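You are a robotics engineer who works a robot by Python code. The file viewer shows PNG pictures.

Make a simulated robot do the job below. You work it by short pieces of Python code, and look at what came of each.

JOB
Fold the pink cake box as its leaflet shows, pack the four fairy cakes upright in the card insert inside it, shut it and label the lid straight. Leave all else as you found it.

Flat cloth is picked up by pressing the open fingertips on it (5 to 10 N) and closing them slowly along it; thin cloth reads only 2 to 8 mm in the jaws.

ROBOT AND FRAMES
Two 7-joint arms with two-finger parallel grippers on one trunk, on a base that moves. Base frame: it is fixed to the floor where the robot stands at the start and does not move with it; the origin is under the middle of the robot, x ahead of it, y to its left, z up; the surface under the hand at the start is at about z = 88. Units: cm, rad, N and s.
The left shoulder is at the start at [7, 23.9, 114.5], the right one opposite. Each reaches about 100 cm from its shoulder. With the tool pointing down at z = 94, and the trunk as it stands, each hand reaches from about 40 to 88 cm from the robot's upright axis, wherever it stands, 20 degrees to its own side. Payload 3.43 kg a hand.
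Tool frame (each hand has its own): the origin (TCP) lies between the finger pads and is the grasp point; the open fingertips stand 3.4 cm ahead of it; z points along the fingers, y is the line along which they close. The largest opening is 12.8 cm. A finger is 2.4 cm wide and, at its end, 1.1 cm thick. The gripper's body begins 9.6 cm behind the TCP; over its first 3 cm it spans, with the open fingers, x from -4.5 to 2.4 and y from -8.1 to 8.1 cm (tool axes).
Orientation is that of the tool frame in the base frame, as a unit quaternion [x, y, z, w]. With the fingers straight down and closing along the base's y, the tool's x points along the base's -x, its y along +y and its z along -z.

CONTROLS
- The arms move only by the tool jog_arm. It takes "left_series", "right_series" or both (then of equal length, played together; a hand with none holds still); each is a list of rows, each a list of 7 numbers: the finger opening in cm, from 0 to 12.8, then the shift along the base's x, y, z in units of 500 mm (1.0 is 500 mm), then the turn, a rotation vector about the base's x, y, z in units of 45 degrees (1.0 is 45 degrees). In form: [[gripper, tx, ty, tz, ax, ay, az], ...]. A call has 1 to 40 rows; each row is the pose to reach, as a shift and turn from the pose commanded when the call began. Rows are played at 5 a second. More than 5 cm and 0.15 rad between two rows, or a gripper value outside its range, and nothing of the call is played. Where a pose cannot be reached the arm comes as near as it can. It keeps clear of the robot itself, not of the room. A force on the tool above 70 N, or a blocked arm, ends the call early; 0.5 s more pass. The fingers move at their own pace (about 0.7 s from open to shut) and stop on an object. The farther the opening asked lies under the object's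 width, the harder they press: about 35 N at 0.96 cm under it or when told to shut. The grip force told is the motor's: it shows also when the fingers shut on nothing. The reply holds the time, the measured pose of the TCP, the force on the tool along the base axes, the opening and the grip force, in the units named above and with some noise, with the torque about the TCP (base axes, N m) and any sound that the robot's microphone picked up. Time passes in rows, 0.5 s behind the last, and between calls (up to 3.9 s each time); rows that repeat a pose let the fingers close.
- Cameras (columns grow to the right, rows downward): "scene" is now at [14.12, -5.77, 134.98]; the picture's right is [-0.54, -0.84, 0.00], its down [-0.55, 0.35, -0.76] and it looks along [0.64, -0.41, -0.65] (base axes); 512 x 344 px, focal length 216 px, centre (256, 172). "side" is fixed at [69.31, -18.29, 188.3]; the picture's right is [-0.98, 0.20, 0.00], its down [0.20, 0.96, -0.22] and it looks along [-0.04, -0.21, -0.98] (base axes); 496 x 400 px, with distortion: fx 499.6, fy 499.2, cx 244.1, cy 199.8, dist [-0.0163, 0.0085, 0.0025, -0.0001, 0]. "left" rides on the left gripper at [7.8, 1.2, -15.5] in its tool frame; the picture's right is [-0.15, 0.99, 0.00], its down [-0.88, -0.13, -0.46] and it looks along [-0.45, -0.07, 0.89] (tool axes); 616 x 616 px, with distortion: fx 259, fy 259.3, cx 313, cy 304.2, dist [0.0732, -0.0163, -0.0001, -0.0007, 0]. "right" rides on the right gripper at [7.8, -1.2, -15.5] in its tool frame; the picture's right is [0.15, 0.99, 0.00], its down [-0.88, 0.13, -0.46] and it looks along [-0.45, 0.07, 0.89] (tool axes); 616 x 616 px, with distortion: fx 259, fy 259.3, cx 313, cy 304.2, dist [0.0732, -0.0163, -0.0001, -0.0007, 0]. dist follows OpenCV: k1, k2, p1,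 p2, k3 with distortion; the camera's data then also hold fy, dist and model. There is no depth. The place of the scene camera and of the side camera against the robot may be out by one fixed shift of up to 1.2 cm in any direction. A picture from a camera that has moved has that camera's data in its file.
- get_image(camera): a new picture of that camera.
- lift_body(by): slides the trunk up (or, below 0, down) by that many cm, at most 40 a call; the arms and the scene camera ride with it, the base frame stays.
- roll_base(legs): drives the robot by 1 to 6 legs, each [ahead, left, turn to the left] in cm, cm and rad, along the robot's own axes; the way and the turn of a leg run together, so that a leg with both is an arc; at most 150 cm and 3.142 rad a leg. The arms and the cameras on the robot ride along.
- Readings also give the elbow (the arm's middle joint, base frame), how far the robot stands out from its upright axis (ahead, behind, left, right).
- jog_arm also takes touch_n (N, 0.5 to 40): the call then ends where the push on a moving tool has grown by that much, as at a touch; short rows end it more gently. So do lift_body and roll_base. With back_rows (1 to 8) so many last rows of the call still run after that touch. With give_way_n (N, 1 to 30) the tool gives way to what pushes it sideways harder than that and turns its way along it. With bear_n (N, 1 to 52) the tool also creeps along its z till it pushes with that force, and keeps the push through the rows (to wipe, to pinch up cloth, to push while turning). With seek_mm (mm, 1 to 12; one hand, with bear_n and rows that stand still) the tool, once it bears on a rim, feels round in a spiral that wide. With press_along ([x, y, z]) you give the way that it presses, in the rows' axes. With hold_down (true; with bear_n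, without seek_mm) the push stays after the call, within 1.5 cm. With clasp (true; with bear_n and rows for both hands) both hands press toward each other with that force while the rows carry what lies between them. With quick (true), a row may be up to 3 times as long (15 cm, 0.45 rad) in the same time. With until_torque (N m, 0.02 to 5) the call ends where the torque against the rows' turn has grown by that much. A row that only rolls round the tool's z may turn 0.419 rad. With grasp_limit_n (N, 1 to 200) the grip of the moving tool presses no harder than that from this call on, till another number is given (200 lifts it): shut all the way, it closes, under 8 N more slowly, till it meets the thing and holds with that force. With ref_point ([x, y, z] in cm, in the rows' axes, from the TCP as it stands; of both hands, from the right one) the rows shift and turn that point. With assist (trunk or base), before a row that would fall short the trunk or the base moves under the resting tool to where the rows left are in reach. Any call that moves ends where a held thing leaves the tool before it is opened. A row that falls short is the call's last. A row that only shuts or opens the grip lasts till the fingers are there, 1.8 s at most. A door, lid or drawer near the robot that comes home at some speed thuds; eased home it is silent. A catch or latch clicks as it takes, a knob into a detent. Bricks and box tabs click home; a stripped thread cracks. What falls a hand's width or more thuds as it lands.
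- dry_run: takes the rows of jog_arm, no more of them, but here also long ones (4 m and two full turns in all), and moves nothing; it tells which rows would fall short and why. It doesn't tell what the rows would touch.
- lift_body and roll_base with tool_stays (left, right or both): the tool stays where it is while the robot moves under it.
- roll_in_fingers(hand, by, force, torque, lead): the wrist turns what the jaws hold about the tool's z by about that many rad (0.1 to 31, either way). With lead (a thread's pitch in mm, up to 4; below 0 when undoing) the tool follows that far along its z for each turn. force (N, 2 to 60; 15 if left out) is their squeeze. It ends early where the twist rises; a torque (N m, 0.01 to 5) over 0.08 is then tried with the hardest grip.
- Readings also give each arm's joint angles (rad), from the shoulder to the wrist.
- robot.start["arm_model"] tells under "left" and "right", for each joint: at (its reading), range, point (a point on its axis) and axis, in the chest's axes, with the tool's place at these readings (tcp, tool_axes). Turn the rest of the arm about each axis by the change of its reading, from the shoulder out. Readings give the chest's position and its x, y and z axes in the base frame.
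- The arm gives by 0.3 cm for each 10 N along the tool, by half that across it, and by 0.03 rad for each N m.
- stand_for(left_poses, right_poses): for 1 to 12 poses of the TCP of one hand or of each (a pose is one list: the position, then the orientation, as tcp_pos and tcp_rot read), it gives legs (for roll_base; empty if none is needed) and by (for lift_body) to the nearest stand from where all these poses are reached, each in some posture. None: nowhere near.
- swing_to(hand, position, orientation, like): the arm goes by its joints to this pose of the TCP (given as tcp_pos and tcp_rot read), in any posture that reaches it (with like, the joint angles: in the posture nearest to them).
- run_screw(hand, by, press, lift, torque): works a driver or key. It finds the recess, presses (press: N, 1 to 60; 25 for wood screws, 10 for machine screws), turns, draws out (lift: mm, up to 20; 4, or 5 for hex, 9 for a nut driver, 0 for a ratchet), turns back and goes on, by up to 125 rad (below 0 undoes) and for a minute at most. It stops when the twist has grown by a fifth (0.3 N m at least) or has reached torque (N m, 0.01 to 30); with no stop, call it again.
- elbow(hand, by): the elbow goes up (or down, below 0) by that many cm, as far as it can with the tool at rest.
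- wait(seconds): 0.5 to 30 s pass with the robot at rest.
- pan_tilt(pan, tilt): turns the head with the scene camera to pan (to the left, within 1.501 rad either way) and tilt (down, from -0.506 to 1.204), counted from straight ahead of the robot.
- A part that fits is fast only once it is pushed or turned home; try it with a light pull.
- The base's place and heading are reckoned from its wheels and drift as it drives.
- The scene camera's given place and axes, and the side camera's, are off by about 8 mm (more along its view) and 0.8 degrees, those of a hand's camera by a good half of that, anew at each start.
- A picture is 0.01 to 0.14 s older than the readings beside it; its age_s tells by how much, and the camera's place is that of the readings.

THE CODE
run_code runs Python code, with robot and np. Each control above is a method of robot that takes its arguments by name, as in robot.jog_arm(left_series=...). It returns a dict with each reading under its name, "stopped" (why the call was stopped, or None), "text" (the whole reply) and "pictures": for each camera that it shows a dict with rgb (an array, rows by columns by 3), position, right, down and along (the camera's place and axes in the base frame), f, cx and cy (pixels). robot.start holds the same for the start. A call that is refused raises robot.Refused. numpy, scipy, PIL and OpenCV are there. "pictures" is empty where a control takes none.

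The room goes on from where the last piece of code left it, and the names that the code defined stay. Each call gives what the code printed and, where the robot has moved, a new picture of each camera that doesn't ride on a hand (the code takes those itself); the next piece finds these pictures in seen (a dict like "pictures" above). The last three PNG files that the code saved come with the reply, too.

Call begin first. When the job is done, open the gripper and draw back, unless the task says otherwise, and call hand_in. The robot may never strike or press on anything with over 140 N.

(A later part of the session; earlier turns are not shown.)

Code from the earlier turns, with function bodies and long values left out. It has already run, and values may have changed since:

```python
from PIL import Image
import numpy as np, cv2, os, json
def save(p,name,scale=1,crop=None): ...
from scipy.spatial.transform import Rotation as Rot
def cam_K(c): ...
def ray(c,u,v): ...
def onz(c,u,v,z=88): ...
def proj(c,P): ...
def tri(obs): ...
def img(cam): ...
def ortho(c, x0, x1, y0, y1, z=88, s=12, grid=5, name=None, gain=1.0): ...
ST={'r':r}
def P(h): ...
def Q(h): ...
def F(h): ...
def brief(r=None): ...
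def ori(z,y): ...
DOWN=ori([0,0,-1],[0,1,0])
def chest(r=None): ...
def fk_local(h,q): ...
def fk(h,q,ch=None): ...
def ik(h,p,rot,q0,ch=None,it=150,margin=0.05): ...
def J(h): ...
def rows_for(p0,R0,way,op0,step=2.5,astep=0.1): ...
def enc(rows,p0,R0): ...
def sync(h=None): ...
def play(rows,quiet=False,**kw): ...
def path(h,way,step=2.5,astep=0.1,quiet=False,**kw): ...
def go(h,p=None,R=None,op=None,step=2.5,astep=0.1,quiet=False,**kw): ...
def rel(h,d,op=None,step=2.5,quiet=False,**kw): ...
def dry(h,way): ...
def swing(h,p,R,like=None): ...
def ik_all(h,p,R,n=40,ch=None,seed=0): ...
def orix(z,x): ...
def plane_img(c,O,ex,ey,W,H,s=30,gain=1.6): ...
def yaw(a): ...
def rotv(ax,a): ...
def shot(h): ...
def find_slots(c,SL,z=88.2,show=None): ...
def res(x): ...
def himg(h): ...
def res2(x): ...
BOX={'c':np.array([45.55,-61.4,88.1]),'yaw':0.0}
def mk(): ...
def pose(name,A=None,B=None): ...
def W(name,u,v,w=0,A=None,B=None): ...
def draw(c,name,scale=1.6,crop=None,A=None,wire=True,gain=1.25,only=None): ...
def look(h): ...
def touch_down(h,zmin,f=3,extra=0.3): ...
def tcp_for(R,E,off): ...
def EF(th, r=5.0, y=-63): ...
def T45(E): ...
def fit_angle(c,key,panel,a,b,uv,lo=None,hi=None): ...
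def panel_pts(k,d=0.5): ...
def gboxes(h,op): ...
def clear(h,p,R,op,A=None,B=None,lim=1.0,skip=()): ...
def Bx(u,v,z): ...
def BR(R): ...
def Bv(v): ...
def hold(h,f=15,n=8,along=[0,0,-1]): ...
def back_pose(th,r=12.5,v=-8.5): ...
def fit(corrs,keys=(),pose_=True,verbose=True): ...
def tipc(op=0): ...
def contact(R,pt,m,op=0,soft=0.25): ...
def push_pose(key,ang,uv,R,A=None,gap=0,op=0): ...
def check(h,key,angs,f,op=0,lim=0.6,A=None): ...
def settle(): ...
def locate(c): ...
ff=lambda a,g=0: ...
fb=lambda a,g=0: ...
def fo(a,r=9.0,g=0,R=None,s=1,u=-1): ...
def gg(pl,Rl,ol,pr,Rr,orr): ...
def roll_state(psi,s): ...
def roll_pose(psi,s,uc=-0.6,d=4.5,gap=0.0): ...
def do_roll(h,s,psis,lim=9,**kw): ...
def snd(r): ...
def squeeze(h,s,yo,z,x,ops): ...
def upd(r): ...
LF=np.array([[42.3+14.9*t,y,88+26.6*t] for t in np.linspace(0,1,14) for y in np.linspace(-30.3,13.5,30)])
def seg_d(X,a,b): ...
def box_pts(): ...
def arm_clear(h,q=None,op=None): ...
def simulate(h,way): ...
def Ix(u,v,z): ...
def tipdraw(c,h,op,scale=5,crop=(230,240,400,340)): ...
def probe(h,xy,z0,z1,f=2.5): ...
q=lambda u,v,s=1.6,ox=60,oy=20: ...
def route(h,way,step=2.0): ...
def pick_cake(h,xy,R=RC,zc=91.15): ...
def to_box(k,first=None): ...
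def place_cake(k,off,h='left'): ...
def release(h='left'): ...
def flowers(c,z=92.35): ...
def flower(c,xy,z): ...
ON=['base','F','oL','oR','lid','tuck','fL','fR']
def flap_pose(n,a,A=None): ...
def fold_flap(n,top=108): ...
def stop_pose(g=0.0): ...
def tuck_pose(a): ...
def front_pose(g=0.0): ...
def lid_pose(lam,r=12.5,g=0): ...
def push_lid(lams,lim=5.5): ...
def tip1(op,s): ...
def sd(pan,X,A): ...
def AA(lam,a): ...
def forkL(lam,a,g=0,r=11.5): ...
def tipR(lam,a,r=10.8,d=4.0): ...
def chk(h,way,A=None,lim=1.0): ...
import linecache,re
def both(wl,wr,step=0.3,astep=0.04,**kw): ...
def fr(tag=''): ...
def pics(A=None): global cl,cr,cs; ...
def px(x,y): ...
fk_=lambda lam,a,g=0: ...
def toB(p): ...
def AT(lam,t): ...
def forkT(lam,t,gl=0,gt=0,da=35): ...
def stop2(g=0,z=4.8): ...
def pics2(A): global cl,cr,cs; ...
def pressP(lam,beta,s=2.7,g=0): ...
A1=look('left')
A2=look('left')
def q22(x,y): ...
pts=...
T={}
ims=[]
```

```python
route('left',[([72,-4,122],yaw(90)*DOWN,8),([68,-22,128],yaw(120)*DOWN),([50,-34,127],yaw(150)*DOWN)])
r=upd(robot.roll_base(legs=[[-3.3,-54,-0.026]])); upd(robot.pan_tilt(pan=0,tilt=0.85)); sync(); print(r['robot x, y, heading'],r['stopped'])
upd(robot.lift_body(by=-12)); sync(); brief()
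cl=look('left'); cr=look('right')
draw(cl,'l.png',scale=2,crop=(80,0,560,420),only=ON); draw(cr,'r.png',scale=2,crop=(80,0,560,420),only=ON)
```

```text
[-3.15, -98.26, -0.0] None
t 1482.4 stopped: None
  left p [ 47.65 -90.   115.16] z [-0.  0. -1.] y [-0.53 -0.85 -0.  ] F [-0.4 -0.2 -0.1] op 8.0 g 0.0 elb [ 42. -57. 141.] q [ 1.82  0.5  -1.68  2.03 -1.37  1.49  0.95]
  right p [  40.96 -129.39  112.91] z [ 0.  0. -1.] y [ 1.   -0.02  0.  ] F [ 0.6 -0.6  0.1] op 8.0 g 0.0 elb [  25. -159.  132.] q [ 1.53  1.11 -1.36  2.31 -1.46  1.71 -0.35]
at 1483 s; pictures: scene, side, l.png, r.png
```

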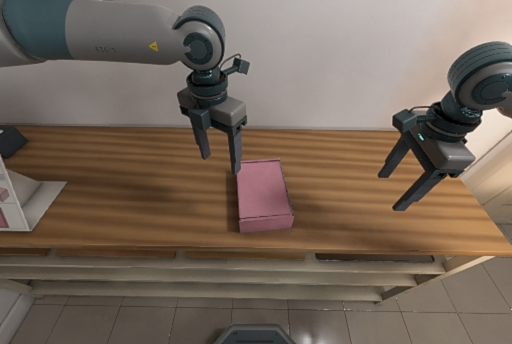

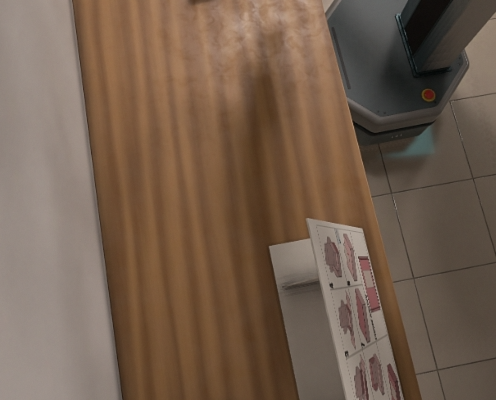

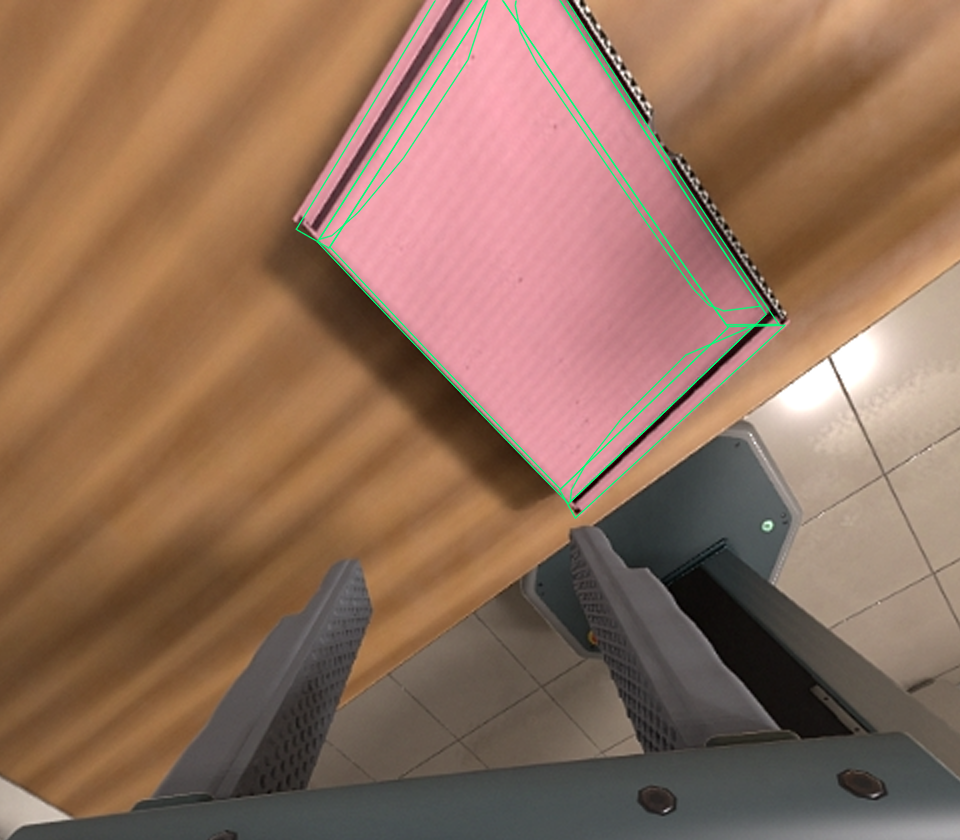

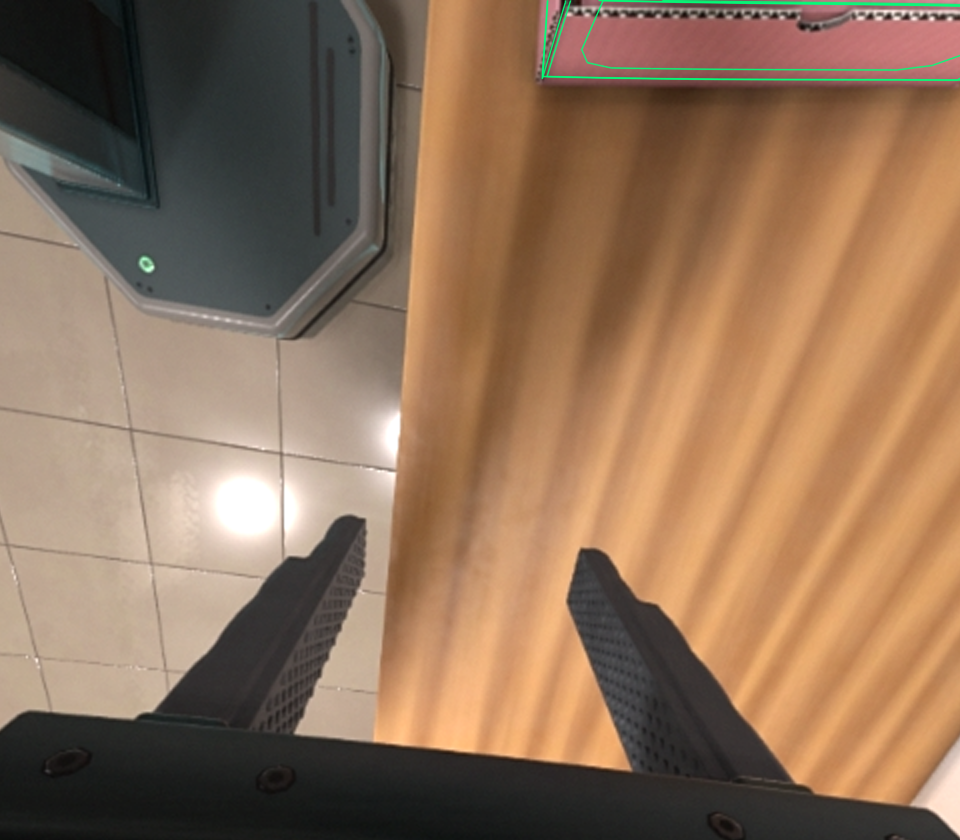

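```python
cc=[(cl,'base',(7.8,-11.7,7.4),px(294,216)),(cl,'base',(-7.8,11.7,7.4),px(789,321)),(cl,'base',(7.8,11.7,7.4),px(578,516)),(cr,'base',(-7.85,11.7,0),px(537,81))]
fit(cc)
OPC=10.0
def cage(c,yw,g=0.15,z=3.2):
    out=[]
    for s in (1,-1):
        Y=yaw(yw); b=np.radians(10)
        R_=Y*orix([0,-s*np.sin(b),-np.cos(b)],[0,-s,0])
        out.append((contact(R_,Y.apply([0,s*(11.7+g),z])+np.r_[c[:2],88],Y.apply([0,s,0]),op=OPC),R_,OPC))
    return out
c0=BOX['c'].copy(); y0=BOX['yaw']; c1=np.array([57,-100,88.15]); y1=0
seqc=[cage(c0+(c1-c0)*t,y0+(y1-y0)*t) for t in np.linspace(0,1,9)]
L0,R0_=cage(c0,y0,1.2)
wl=[(L0[0]+[0,0,12],L0[1],OPC),L0]; wr=[([58,-118,116],yaw(-45)*DOWN,OPC),(R0_[0]+[0,0,12],R0_[1],OPC),R0_]
print(chk('left',wl,lim=1.5),chk('right',wr,lim=1.5),gg(*seqc[0][0],*seqc[0][1]),gg(*wl[0],*wr[1]))
print(dry('left',wl+[s[0] for s in seqc]),dry('right',wr+[s[1] for s in seqc]))
simulate('left',wl+[s[0] for s in seqc]); simulate('right',wr+[s[1] for s in seqc]); print(L0[0],R0_[0])
```

```text
[  53.22 -100.52   95.7 ] rms 0.052
{('tip+', 'oL'): 1.14, ('tip-', 'oL'): 1.14, ('tip+', 'sL'): 1.18, ('tip-', 'sL'): 1.18, ('tip+', 'FeL'): 1.39, ('tip-', 'BeL'): 1.4} {('tip+', 'oR'): 1.15, ('tip-', 'oR'): 1.15, ('tip+', 'sR'): 1.18, ('tip-', 'sR'): 1.18, ('tip-', 'FeR'): 1.39, ('tip+', 'BeR'): 1.4} (11.9, 'rightcam', 'cam') (14.0, 'rightcam', 'cam')
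every row is in reach every row is in reach
sim {'leaf': 29.9, 'box': 9.1, 'leaf_g': 46.3, 'wallL': 85.7, 'wallB': 29.0} err 0.001 q [ 1.72  0.46 -2.21  1.7  -1.4   0.83 -0.46] elb [ 43. -58. 136.]
sim {'leaf': 63.4, 'box': 9.5, 'leaf_g': 61.4, 'wallL': 99, 'wallB': 14.2} err 0.001 q [ 1.2   0.64 -1.41  1.71 -1.78  1.4  -0.53] elb [  38. -145.  119.]
[  38.678 -101.97    94.299] [ 67.762 -99.068  94.299]
at 1483 s; pictures: scene, side
```

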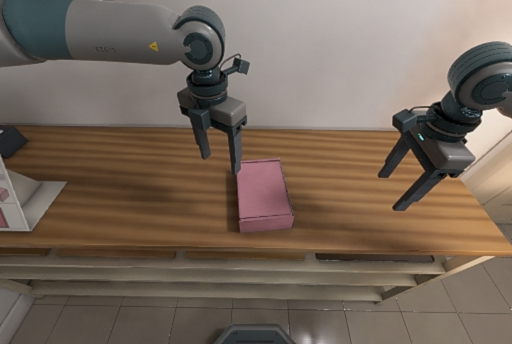

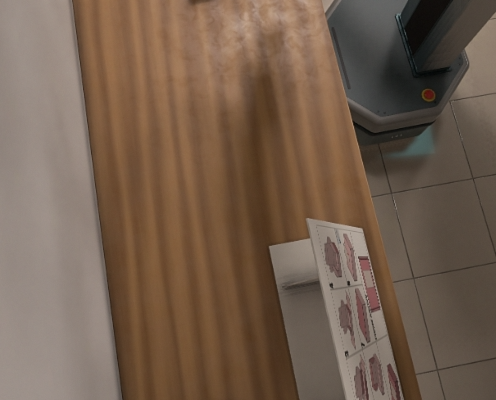

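```python
route('left',wl[:1]); route('right',wr[:2])
both([L0],[R0_],step=1.0,touch_n=5); fr('down')
a,b=cage(c0,y0,0.2); both([a],[b],step=0.3); fr('cage')
c1=c0+Bv([0,-3.6,0])
a,b=cage(c1,y0,0.2); both([a],[b],step=0.4); fr('shift')
for k in range(1,9):
    yws=y0+(-1.5-y0)*np.array([k-0.75,k-0.5,k-0.25,k])/8
    s_=[cage(c1,w,0.2) for w in yws]
    both([x[0] for x in s_],[x[1] for x in s_],step=0.5,astep=0.05); fr(round(yws[-1]))
    if max(np.linalg.norm(F('left')),np.linalg.norm(F('right')))>8: break
BOX['c']=c1; BOX['yaw']=yws[-1]+1.5
cl=look('left'); cr=look('right')
draw(cl,'l.png',scale=1.6,crop=(0,0,616,420),only=ON); draw(cr,'r.png',scale=1.6,crop=(0,0,616,420),only=ON)
```

```text
down L [-1.2  0.   0.3] R [ 0.  -0.5  1. ] None
cage L [-0.7  0.6  0.1] R [ 0.4 -0.2  0.3] None
shift L [-0.9  0.5 -0.3] R [ 0.9 -0.5  0.5] None
84 L [-2.5  0.4  0.6] R [-0.4  0.4 -0.6] None
71 L [ 0.5 -0.8 -0.1] R [ 1.3 -0.1  0.2] None
59 L [-0.8  0.5 -0.5] R [-0.5 -0.4  0.4] None
47 L [-0.4  1.2  0. ] R [ 1.2 -0.3 -0.2] None
35 L [-1.   0.2  0. ] R [ 0.7  0.3 -0.5] None
23 L [-0.4  0.7 -0.7] R [ 0.8 -1.2  0.6] None
11 L [-0.1  0.9 -0.6] R [-0.2 -0.3  0.1] None
-2 L [ 0.2  1.3 -0.1] R [-0.2 -1.1  0.2] None
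at 1520 s; pictures: scene, side, l.png, r.png
```

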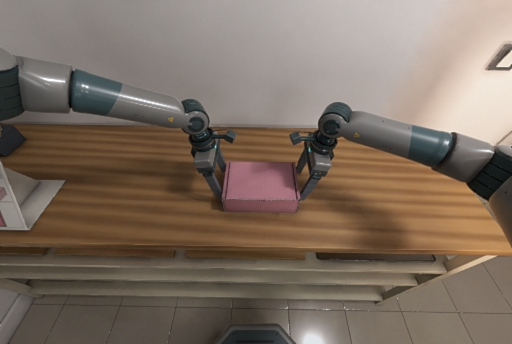

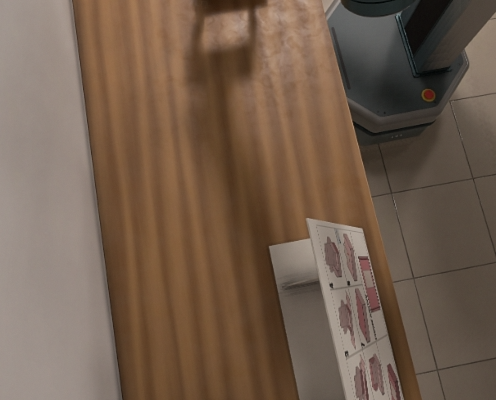

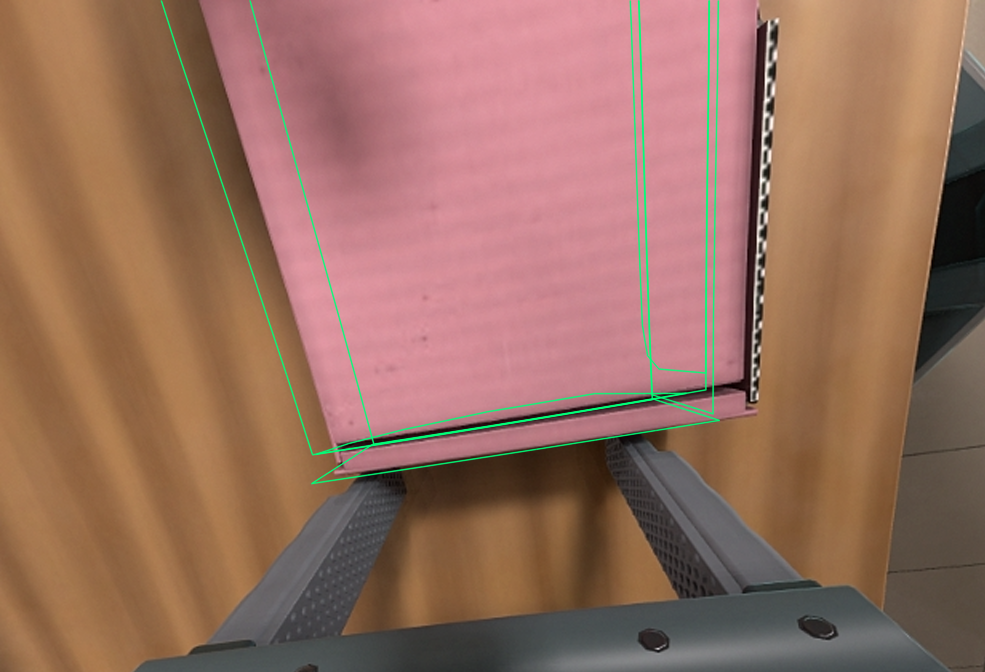

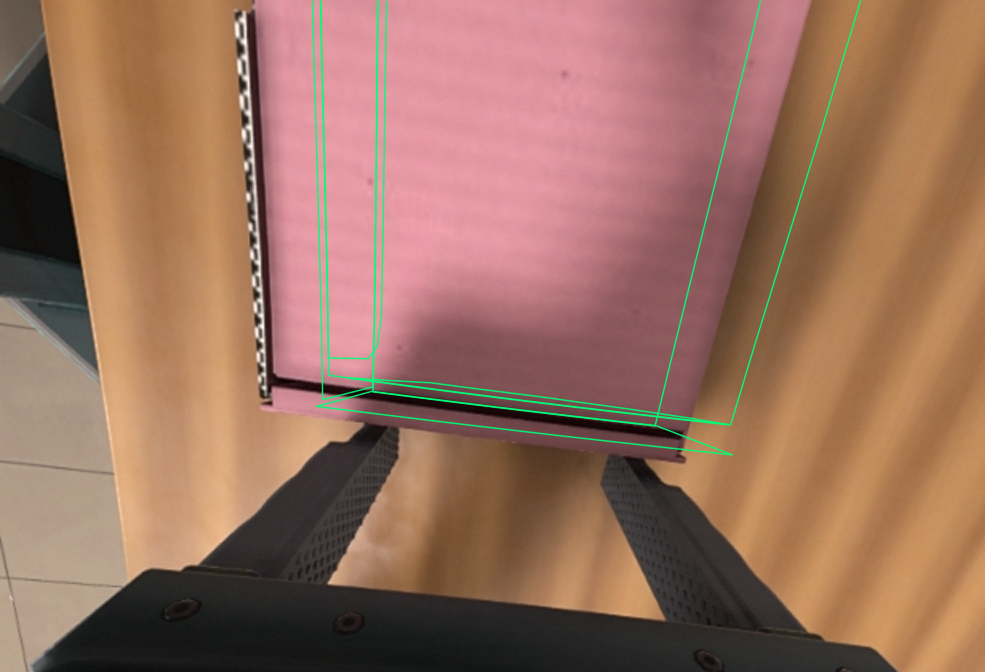

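```python
a,b=cage(c1,-1.5,2.0); both([a],[b],step=0.5)
both([(a[0]+[0,2,14],a[1],OPC)],[(b[0]+[0,-2,14],b[1],OPC)],step=1.5); upd(robot.wait(seconds=0.5))
cl=look('left'); cr=look('right'); BOX['c']=np.array([55.4,-100.2,88.15]); BOX['yaw']=-2
draw(cl,'l.png',scale=2,crop=(80,0,560,420),only=['base']); draw(cr,'r.png',scale=2,crop=(80,0,560,420),only=['base'])
LO=np.array([69.39,6.30,95.76]); LY=-4.1
def lab_grasp(th=5,dy=0,e1=0.75,e2=0.5,dz=0.0):
    Y=yaw(LY); t=np.radians(th); d=np.radians(dy)
    R_=Y*orix([np.sin(d)*np.cos(t),np.cos(d)*np.cos(t),-np.sin(t)],[np.cos(d),-np.sin(d),0])
    return LO+Y.apply([e1,e2,dz])-R_.apply([0,0,3.4]),R_
pg,Rg=lab_grasp(); print(pg)
def vch(x,y,hd,z): return np.array([x,y,z])+yaw(np.degrees(hd)).apply([0.45,0,0]), yaw(np.degrees(hd)).as_matrix()
def armclr(h,q,ch):
    p,R_,pts,_=fk(h,q,ch); return round(float(min(seg_d(LF,pts[1],pts[3])-7.5,seg_d(LF,pts[3],pts[5])-6.5,seg_d(LF,pts[5],p-R_[:,2]*16)-5.5)),1)
for st in ((1,-45,0.0,118),(1,-45,0.5,120),(1,-55,0.5,120),(1,-55,0.8,122),(1,-45,0.8,125)):
    ch=vch(*st); sols=ik_all('right',pg,Rg,n=14,ch=ch); print(st)
    for m,q,e in sols[:5]: print('   ',round(m,2),np.round(q,2),np.round(e),armclr('right',q,ch))
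```

```text
[69.932  3.367 96.056]
(1, -45, 0.0, 118)
(1, -45, 0.5, 120)
    0.68 [ 1.19  0.28 -1.47  1.09  0.1   0.19 -0.45] [ 57. -51. 105.] 5.9
    0.6 [ 0.97  0.2  -0.98  1.09 -1.18  0.36  0.46] [ 53. -50.  98.] 5.8
    0.29 [ 0.76 -0.11 -0.21  1.09  1.23 -0.83 -2.66] [ 44. -42.  92.] 0.8
    0.06 [ 0.76 -0.34  0.23  1.09 -2.22  1.08  0.32] [ 39. -36.  93.] -4.7
    0.05 [ 0.77 -0.35  0.26  1.09  0.9  -1.1  -2.83] [ 39. -36.  93.] -5.0
(1, -55, 0.5, 120)
    0.26 [ 1.08 -0.14 -0.76  0.54 -1.07  0.51  0.06] [ 48. -47. 102.] 1.9
    0.06 [ 1.01 -0.34  0.15  0.54 -1.99  0.79  0.08] [ 44. -43. 101.] -1.3
(1, -55, 0.8, 122)
    0.85 [ 1.05  0.44 -1.2   1.08 -0.3   0.13 -0.18] [ 59. -52. 103.] 7.0
    0.79 [ 0.94  0.39 -0.94  1.08 -1.09  0.22  0.42] [ 57. -52. 100.] 6.9
    0.37 [ 0.75  0.08 -0.14  1.08  1.27 -0.69 -2.63] [ 47. -46.  93.] 3.1
    0.22 [ 1.12  0.46 -1.37  1.08 -2.64 -0.14  2.28] [ 60. -52. 106.] 6.9
    0.16 [ 0.81 -0.24  0.52  1.08 -2.31  1.05  0.25] [ 39. -37.  95.] -4.5
(1, -45, 0.8, 125)
    1.01 [ 0.79  0.61 -0.93  1.35 -1.    0.17  0.37] [ 58. -52. 101.] 7.3
    0.84 [ 1.21  0.69 -1.72  1.35 -1.7  -0.34  1.51] [ 64. -50. 113.] 6.6
    0.75 [ 1.03  0.69 -1.4   1.35 -2.11 -0.17  1.74] [ 62. -52. 108.] 7.2
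    0.42 [ 0.54  0.18 -0.07  1.35  1.29 -0.77 -2.58] [ 46. -44.  91.] 2.4
    0.15 [ 0.66 -0.25  0.63  1.35 -2.29  1.27  0.25] [ 36. -30.  94.] -5.6
at 1525 s; pictures: scene, side, l.png, r.png
```

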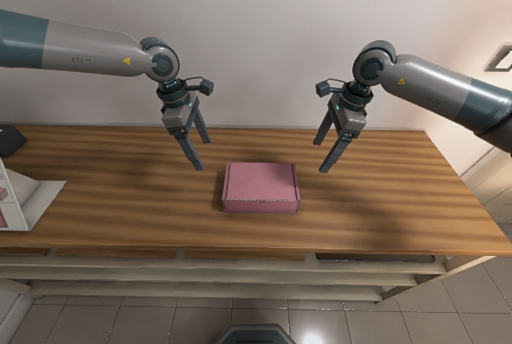

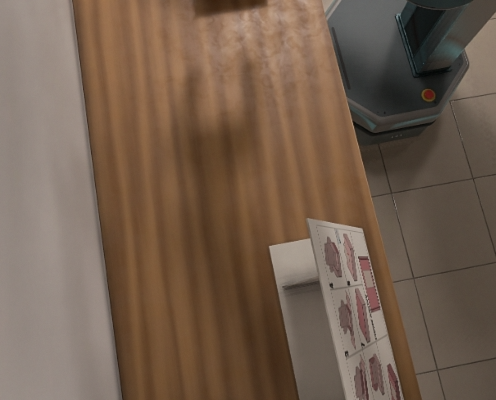

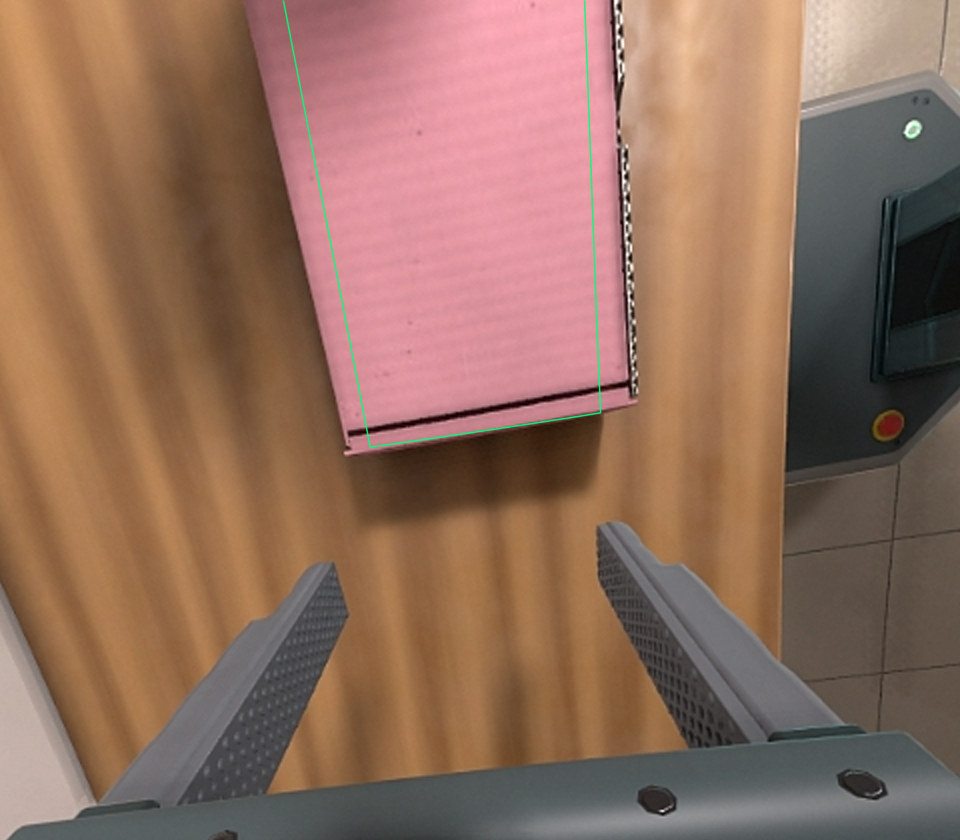

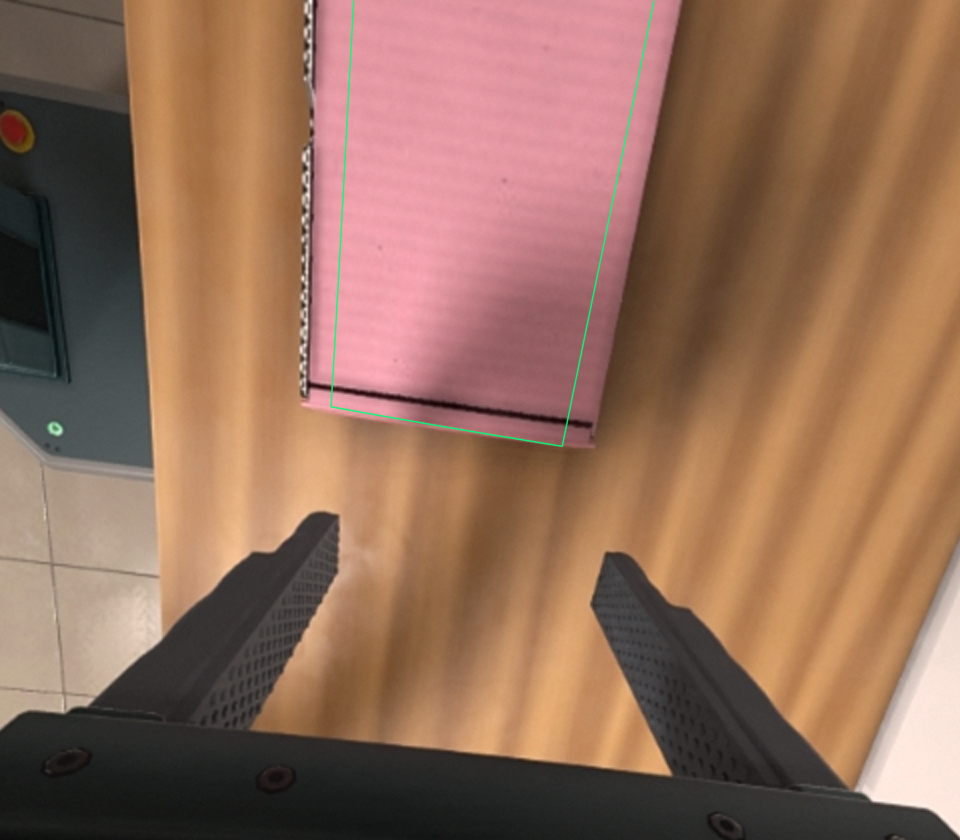

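```python
cc=[(cl,'base',(7.8,11.7,7.4),px(344,456)),(cl,'base',(-7.8,11.7,7.4),px(638,404)),(cr,'base',(-7.8,-11.7,7.4),px(301,406)),(cr,'base',(7.8,-11.7,7.4),px(595,447))]
fit(cc)
RHZ=orix([0,1,0],[1,0,0])
way=[([54,-114,112],orix([0,0.7,-0.7],[0,0.7,0.7]),4),([52,-110,112],orix([0,0.94,-0.34],[0.7,0.24,0.66]),4),([50.5,-107,108],RHZ,4)]
print(dry('right',way)); simulate('right',way); print(chk('right',way,lim=3))
wl=[([46,-80,120],None,8)]
route('left',wl); route('right',way); brief()
cs=img('scene'); draw(cs,'s.png',scale=4,crop=(200,80,450,260),wire=False)
```

```text
[  55.4  -100.23   -0.8 ] rms 0.073
every row is in reach
sim {'leaf': 86.6, 'box': 11.3, 'leaf_g': 73.3, 'wallL': 99, 'wallB': 30.3} err 0.0 q [ 0.71  0.85 -0.99  1.81 -0.54  0.78 -0.  ] elb [  25. -153.  110.]
{}
t 1534.2 stopped: None
  left p [ 45.99 -79.94 119.89] z [-0.   -0.17 -0.99] y [-1.    0.03 -0.  ] F [ 0.2 -0.6  0.1] op 7.94 g 0.0 elb [ 31. -46. 148.] q [ 2.17  0.8  -1.98  2.13 -1.14  1.23 -0.41]
  right p [  50.54 -107.05  107.95] z [ 0.  1. -0.] y [-0.  0. -1.] F [ 0.1 -0.4 -0.2] op 4.02 g 0.0 elb [  25. -153.  110.] q [ 0.7   0.85 -0.98  1.82 -0.55  0.77  0.02]
  ! right joints allow a turn about the tool's z of: [4.189, -3.491]
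at 1534 s; pictures: scene, side, s.png
```

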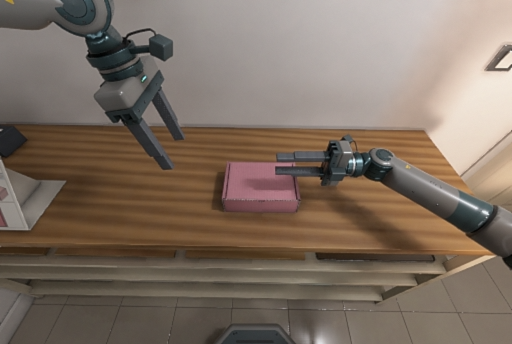

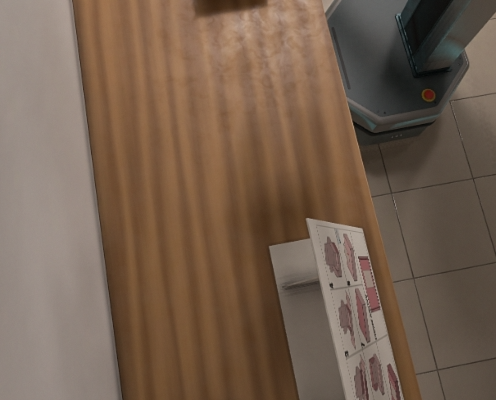

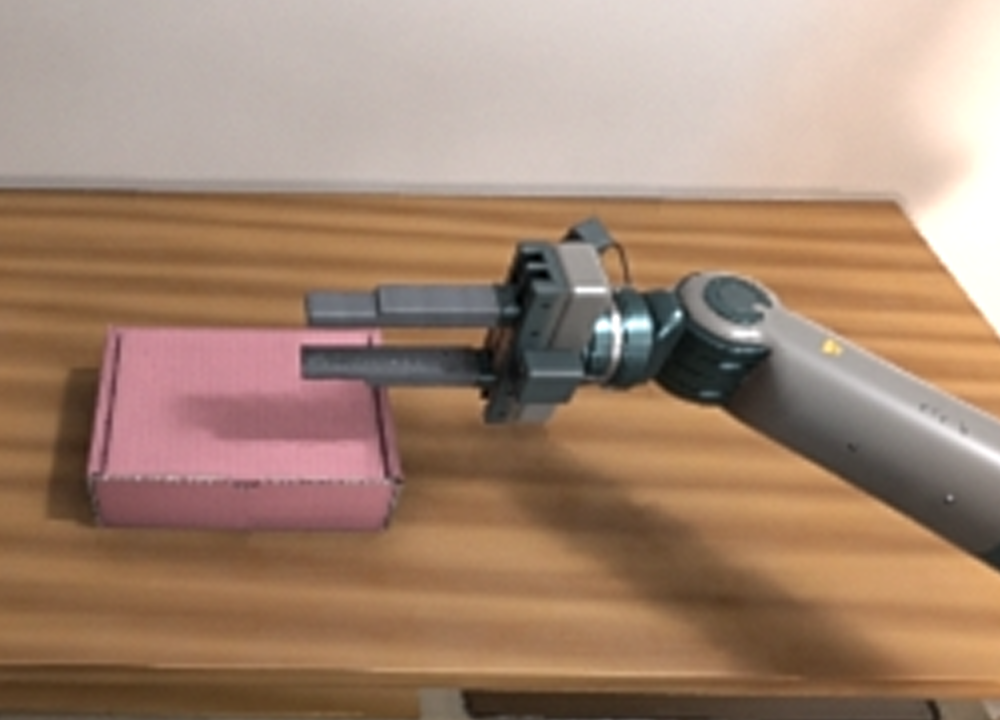

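```python
def onx(c,u,v,x):
    r=ray(c,u,v); o=np.array(c['position']); return o+r*(x-o[0])/r[0]
for p_ in ((531,283),(486,422),(548,420),(570,290),(305,322),(302,373)):
    print(p_,np.round(onx(cs,p_[0]/4+200,p_[1]/4+80,P('right')[0]-(2.4 if p_[0]>400 else 1.2))-P('right'),1))
# posture check by virtual stands, following the present branch
def follow(h,q,ch0,p0,R0,st,p1,R1,n=25):
    c0_,C0=ch0; c1_,C1=vch(*st); hd0=np.degrees(np.arctan2(C0[1,0],C0[0,0])); hd1=np.degrees(st[2]); mn=9
    for t in np.linspace(0,1,n):
        ch=(c0_+(c1_-c0_)*t,yaw(hd0+(hd1-hd0)*t).as_matrix()); q,e=ik(h,p0+(p1-p0)*t,Rot.from_rotvec((R1*R0.inv()).as_rotvec()*t)*R0,q,ch,it=40); mn=min(mn,abs(q[5]))
    return q,e,mn,ch
for st in ((1,-40,0.8,132),(1,-40,0.6,128),(0,-30,0.6,130),(0,-32,0.9,134),(0,-25,0.5,128)):
    q,e,mn,ch=follow('right',J('right'),chest(),P('right'),Q('right'),st,pg,Rg)
    print(st,np.round(q,2),round(e,3),round(mn,2),np.round(fk('right',q,ch)[2][[1,3,5]]).tolist(),armclr('right',q,ch))
```

```text
(531, 283) [-2.4 -9.3  7.9]
(486, 422) [-2.4 -9.7 -5.3]
(548, 420) [ -2.4 -13.9  -5.1]
(570, 290) [ -2.4 -11.7   7.3]
(305, 322) [-1.2  3.5  3.5]
(302, 373) [-1.2  3.3 -1.4]
(1, -40, 0.8, 132) [ 0.62  0.61 -0.81  1.31 -0.65  0.25 -0.1 ] 0.0 0.24 [[23.0, -51.0, 132.0], [55.0, -51.0, 104.0], [68.0, -20.0, 98.0]] 5.3
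(1, -40, 0.6, 128) [ 0.84  0.43 -1.02  1.21 -0.73  0.28  0.04] 0.0 0.26 [[20.0, -56.0, 128.0], [54.0, -51.0, 103.0], [68.0, -20.0, 98.0]] 5.2
(0, -30, 0.6, 130) [ 0.7   0.6  -0.93  1.36 -0.66  0.34 -0.04] 0.0 0.34 [[19.0, -46.0, 130.0], [53.0, -50.0, 103.0], [68.0, -20.0, 98.0]] 4.1
(0, -32, 0.9, 134) [ 0.32  0.8  -0.56  1.46 -0.49  0.31 -0.26] 0.0 0.31 [[23.0, -41.0, 134.0], [54.0, -50.0, 106.0], [68.0, -20.0, 98.0]] 4.2
(0, -25, 0.5, 128) [ 0.75  0.6  -1.    1.4  -0.68  0.37  0.01] 0.001 0.37 [[18.0, -42.0, 128.0], [51.0, -49.0, 103.0], [68.0, -20.0, 98.0]] 3.7
at 1534 s; pictures: none, as the robot has not moved
```

```python
route('left',[([38,-86,124],None,8)])
c_,C_=chest(); print(c_)
HD=0.7; STX,STY=1,-40
pg,Rg=lab_grasp(th=2)
ppre=pg-Rg.apply([0,0,9])
b=ST['r']['robot x, y, heading']; Yr=yaw(np.degrees(b[2]-HD))
prel=Yr.apply(np.r_[ppre[0]-STX,ppre[1]-STY,0])+np.r_[b[0],b[1],108]; Rrel=Yr*Rg
upd(robot.lift_body(by=140-c_[2])); sync(); print(chest()[0],P('right'))
way=[(prel+[0,0,-1],Rrel,4)]; print(prel,dry('right',way)); simulate('right',way)
route('right',way); brief()
r=upd(robot.roll_base(legs=[[0,0,HD-b[2]]])); sync(); brief(); print(r['robot x, y, heading'],r['stands out'],chest()[0])
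upd(robot.pan_tilt(pan=-0.3,tilt=0.75)); cs=img('scene'); draw(cs,'s.png',scale=2.4,wire=False)
```

```text
[ -3.   -98.33 131.26]
[ -2.83 -98.39 140.05] [  50.65 -107.19  116.44]
[  71.23  -115.954  108.   ] every row is in reach
sim {'leaf': 88.7, 'box': 14.2, 'leaf_g': 74.7, 'wallL': 99, 'wallB': 31.2} err 0.0 q [ 0.58  0.69 -0.82  1.47 -0.55  0.28 -0.16] elb [  25. -147.  112.]
t 1540.7 stopped: None
  left p [ 38.13 -85.96 132.72] z [-0.   -0.17 -0.99] y [-1.    0.03 -0.  ] F [-0.9  0.5  0.5] op 7.94 g 0.1 elb [ 31. -49. 162.] q [ 2.29  0.7  -1.91  2.3  -1.04  1.17 -0.16]
  right p [  71.2  -115.81  107.07] z [ 0.7   0.72 -0.03] y [-0.02 -0.02 -1.  ] F [ 0.8  0.3 -0.3] op 4.02 g 0.2 elb [  25. -148.  112.] q [ 0.58  0.69 -0.82  1.49 -0.57  0.26 -0.14]
  ! right joints allow a turn about the tool's z of: [4.538, -3.316]
t 1542.8 stopped: None
  left p [ 20.08 -61.75 132.49] z [ 0.11 -0.13 -0.98] y [-0.78 -0.63 -0.  ] F [-0.8 -0.8 -0.2] op 7.94 g 0.1 elb [ -9. -39. 162.] q [ 2.29  0.7  -1.91  2.3  -1.04  1.17 -0.16]
  right p [ 64.77 -63.22 107.01] z [ 0.07  1.   -0.03] y [-0.   -0.03 -1.  ] F [0.1 0.3 0.2] op 4.02 g 0.1 elb [  50. -118.  112.] q [ 0.58  0.69 -0.83  1.5  -0.57  0.26 -0.14]
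[-3.21, -98.52, 0.704] [77.9, 29.9, 57.2, 58.1] [ -3.08 -97.94 140.04]
at 1544 s; pictures: scene, side, s.png
```

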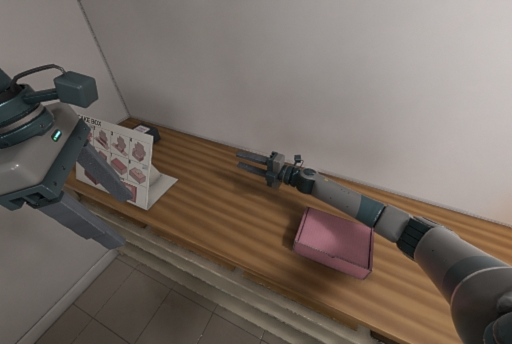

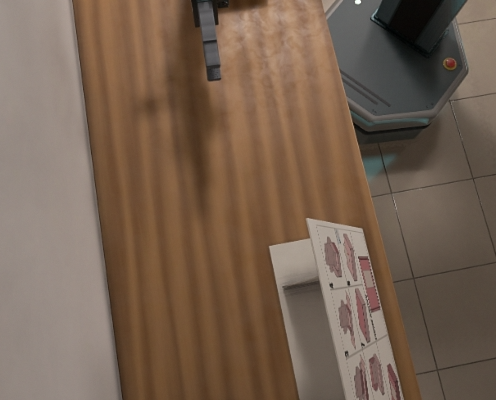

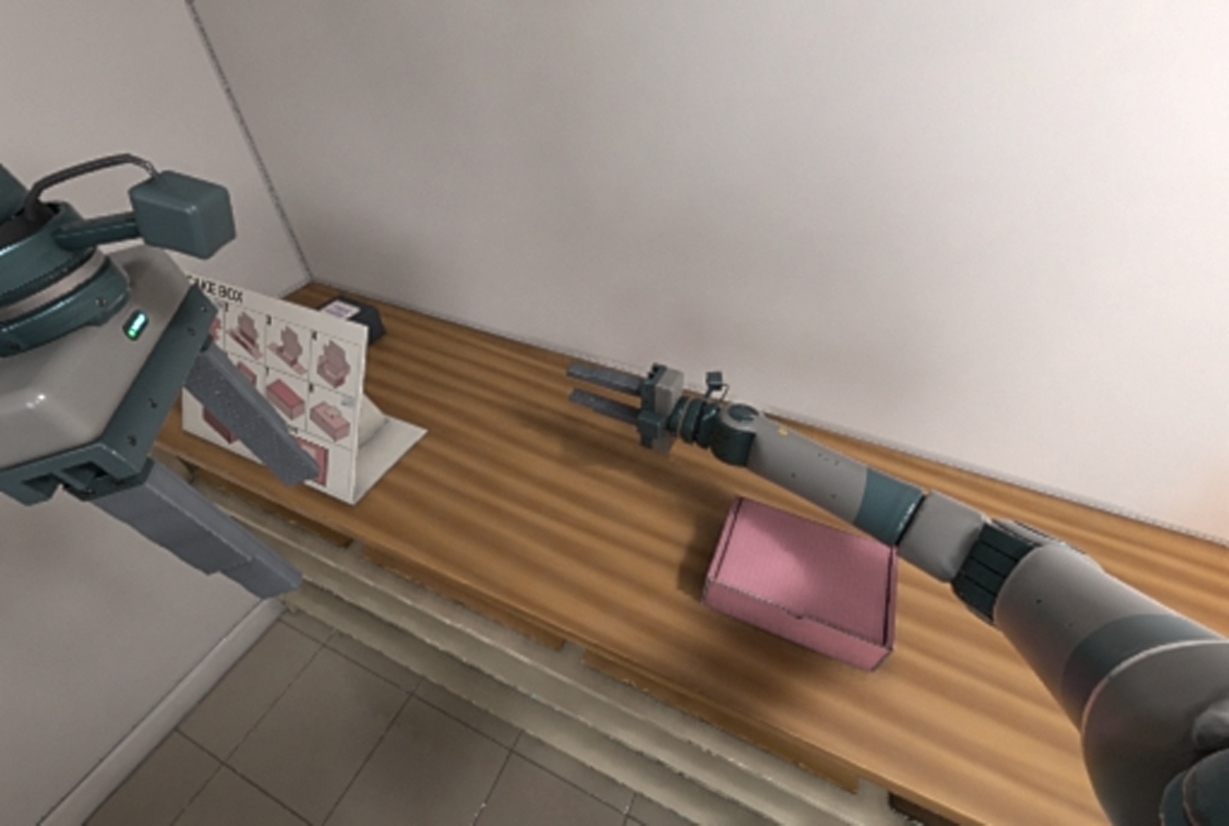

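```python
def drive(dx,dy,dh=0,**kw):
    b=ST['r']['robot x, y, heading']; v=yaw(-np.degrees(b[2])).apply([dx,dy,0])
    r=upd(robot.roll_base(legs=[[float(v[0]),float(v[1]),float(dh)]],**kw)); sync(); print('base',r['robot x, y, heading'],r['stopped']); return r
drive(4.2,42); brief(); print(arm_clear('right'),arm_clear('left'))
if ST['r']['right_elbow'][1]>-79:
    upd(robot.lift_body(by=-8)); sync(); brief(); print(arm_clear('right'),arm_clear('left'))
cr=look('right'); draw(cr,'r.png',scale=1.6,wire=False,gain=1.5); cs=img('scene'); draw(cs,'s.png',scale=2.4,wire=False)
```

```text
base [1.69, -55.96, 0.694] None
t 1547.5 stopped: None
  left p [ 25.4  -19.66 132.62] z [ 0.11 -0.13 -0.99] y [-0.78 -0.62 -0.  ] F [-0.5 -0.1 -0.8] op 7.94 g 0.1 elb [ -4.   3. 162.] q [ 2.29  0.7  -1.91  2.3  -1.04  1.17 -0.16]
  right p [ 70.1  -21.29 106.96] z [ 0.08  1.   -0.03] y [-0.01 -0.03 -1.  ] F [ 0.2 -1.3  0.4] op 4.02 g 0.0 elb [ 55. -76. 112.] q [ 0.58  0.69 -0.83  1.5  -0.57  0.26 -0.14]
{'leaf': 9.4, 'box': 13.8, 'leaf_g': 7.3, 'wallL': 73.3, 'wallB': 18.0} {'leaf': 42.5, 'box': 83.3, 'leaf_g': 31.0, 'wallL': 24.6, 'wallB': 63.6}
t 1549.1 stopped: None
  left p [ 25.43 -19.68 124.66] z [ 0.11 -0.13 -0.99] y [-0.78 -0.62 -0.  ] F [-0.3  0.2  0.8] op 7.94 g 0.1 elb [ -4.   4. 154.] q [ 2.29  0.7  -1.91  2.3  -1.04  1.18 -0.16]
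  right p [ 70.02 -21.2   99.1 ] z [ 0.08  1.   -0.03] y [-0.01 -0.03 -1.  ] F [-0.7  0.   0.6] op 4.02 g 0.1 elb [ 55. -76. 104.] q [ 0.58  0.69 -0.82  1.5  -0.58  0.26 -0.13]
{'leaf': 13.0, 'box': 8.1, 'leaf_g': 9.7, 'wallL': 73.5, 'wallB': 18.0} {'leaf': 37.3, 'box': 79.6, 'leaf_g': 27.1, 'wallL': 24.7, 'wallB': 63.6}
at 1550 s; pictures: scene, side, r.png, s.png
```

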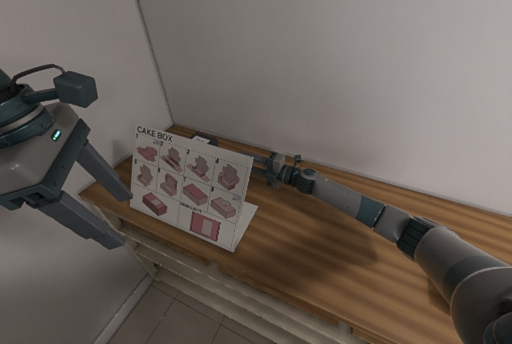

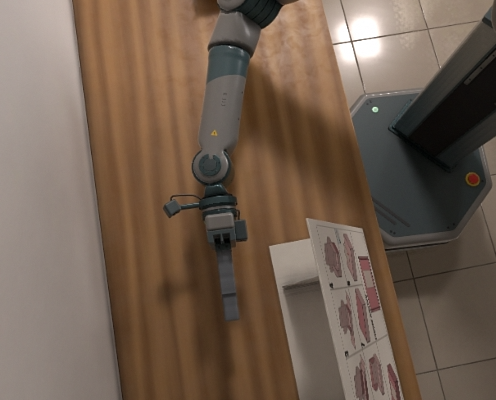

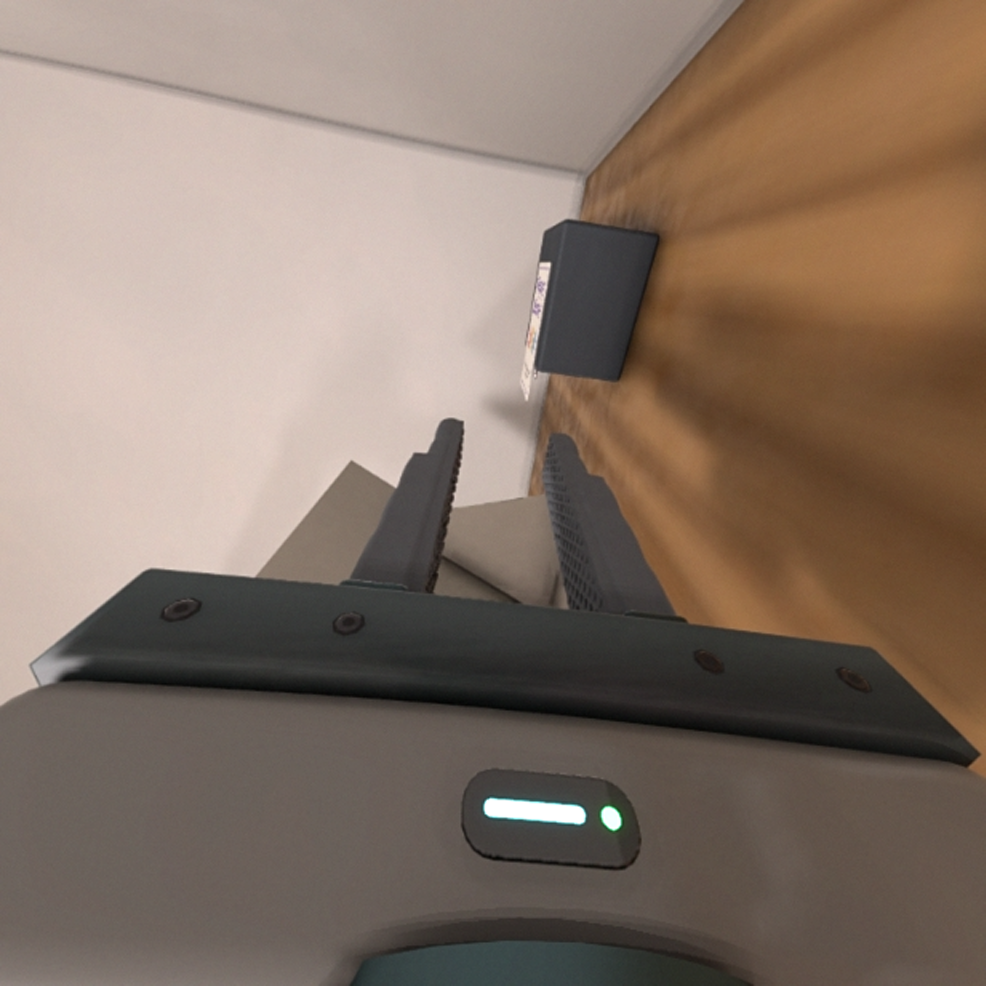

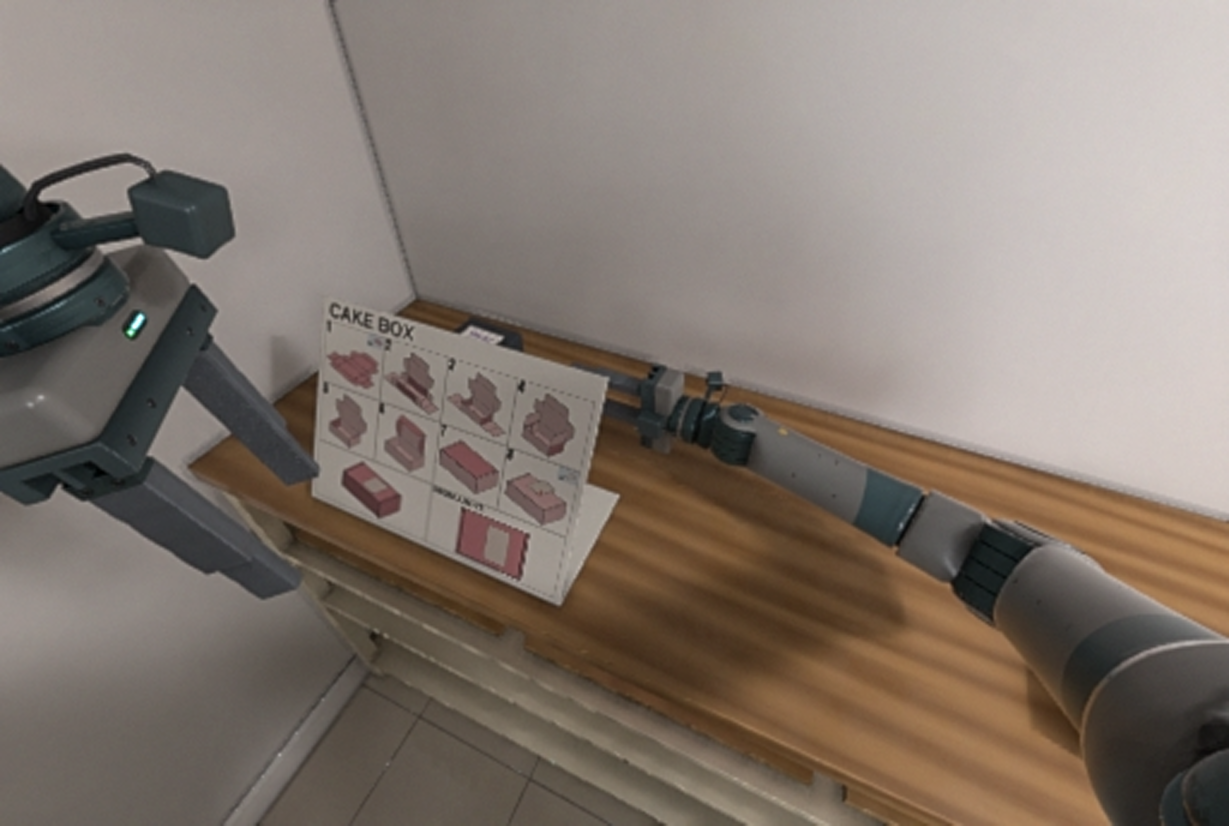

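```python
drive(-0.3,13.5); brief(); print(arm_clear('right'),arm_clear('left'))
LC=np.array([T[k][0] for k in ('label bot -y','label bot +y','label top +y','label top -y')])
DC=np.array([T[k][0] for k in ('disp front -y','plate -y','plate +y','disp back -y')])
def mark(c,X,name,scale=5,half=(70,90),gain=1.5,closed=None):
    im=draw(c,None,scale,wire=False,gain=gain); uv=proj(c,X)
    for u,v in (uv+.5)*scale-.5: cv2.circle(im,(int(u),int(v)),5,(0,255,0),1,cv2.LINE_AA)
    m=np.round(uv.mean(0)).astype(int); x0,y0=max(m[0]-half[0],0),max(m[1]-half[1],0)
    im=im[y0*scale:(y0+2*half[1])*scale,x0*scale:(x0+2*half[0])*scale]; print(name,'origin',x0,y0,np.round((uv+.5)*scale-.5-[x0*scale,y0*scale]).tolist())
    if name: Image.fromarray(im).save(name)
    return im
upd(robot.wait(seconds=0.5)); B1=look('right'); mark(B1,np.vstack([LC,DC]),'r.png',half=(80,100))
```

```text
base [0.89, -42.37, 0.694] None
t 1551.8 stopped: None
  left p [ 24.93  -6.09 124.66] z [ 0.11 -0.13 -0.99] y [-0.78 -0.62 -0.  ] F [-0.3  0.6 -0.7] op 7.94 g 0.0 elb [ -4.  17. 154.] q [ 2.29  0.7  -1.91  2.3  -1.04  1.18 -0.16]
  right p [69.51 -7.76 99.05] z [ 0.08  1.   -0.03] y [-0.01 -0.03 -1.  ] F [-0.2  0.5  0.7] op 4.02 g 0.1 elb [ 54. -62. 105.] q [ 0.58  0.69 -0.82  1.5  -0.58  0.26 -0.13]
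{'leaf': 8.6, 'box': 20.4, 'leaf_g': 8.8, 'wallL': 59.8, 'wallB': 18.6} {'leaf': 37.6, 'box': 89.2, 'leaf_g': 27.5, 'wallL': 10.9, 'wallB': 64.1}
r.png origin 272 101 [[348.0, 838.0], [304.0, 742.0], [405.0, 219.0], [481.0, 188.0], [404.0, 707.0], [388.0, 740.0], [317.0, 638.0], [586.0, -54.0]]
at 1553 s; pictures: scene, side, r.png
```

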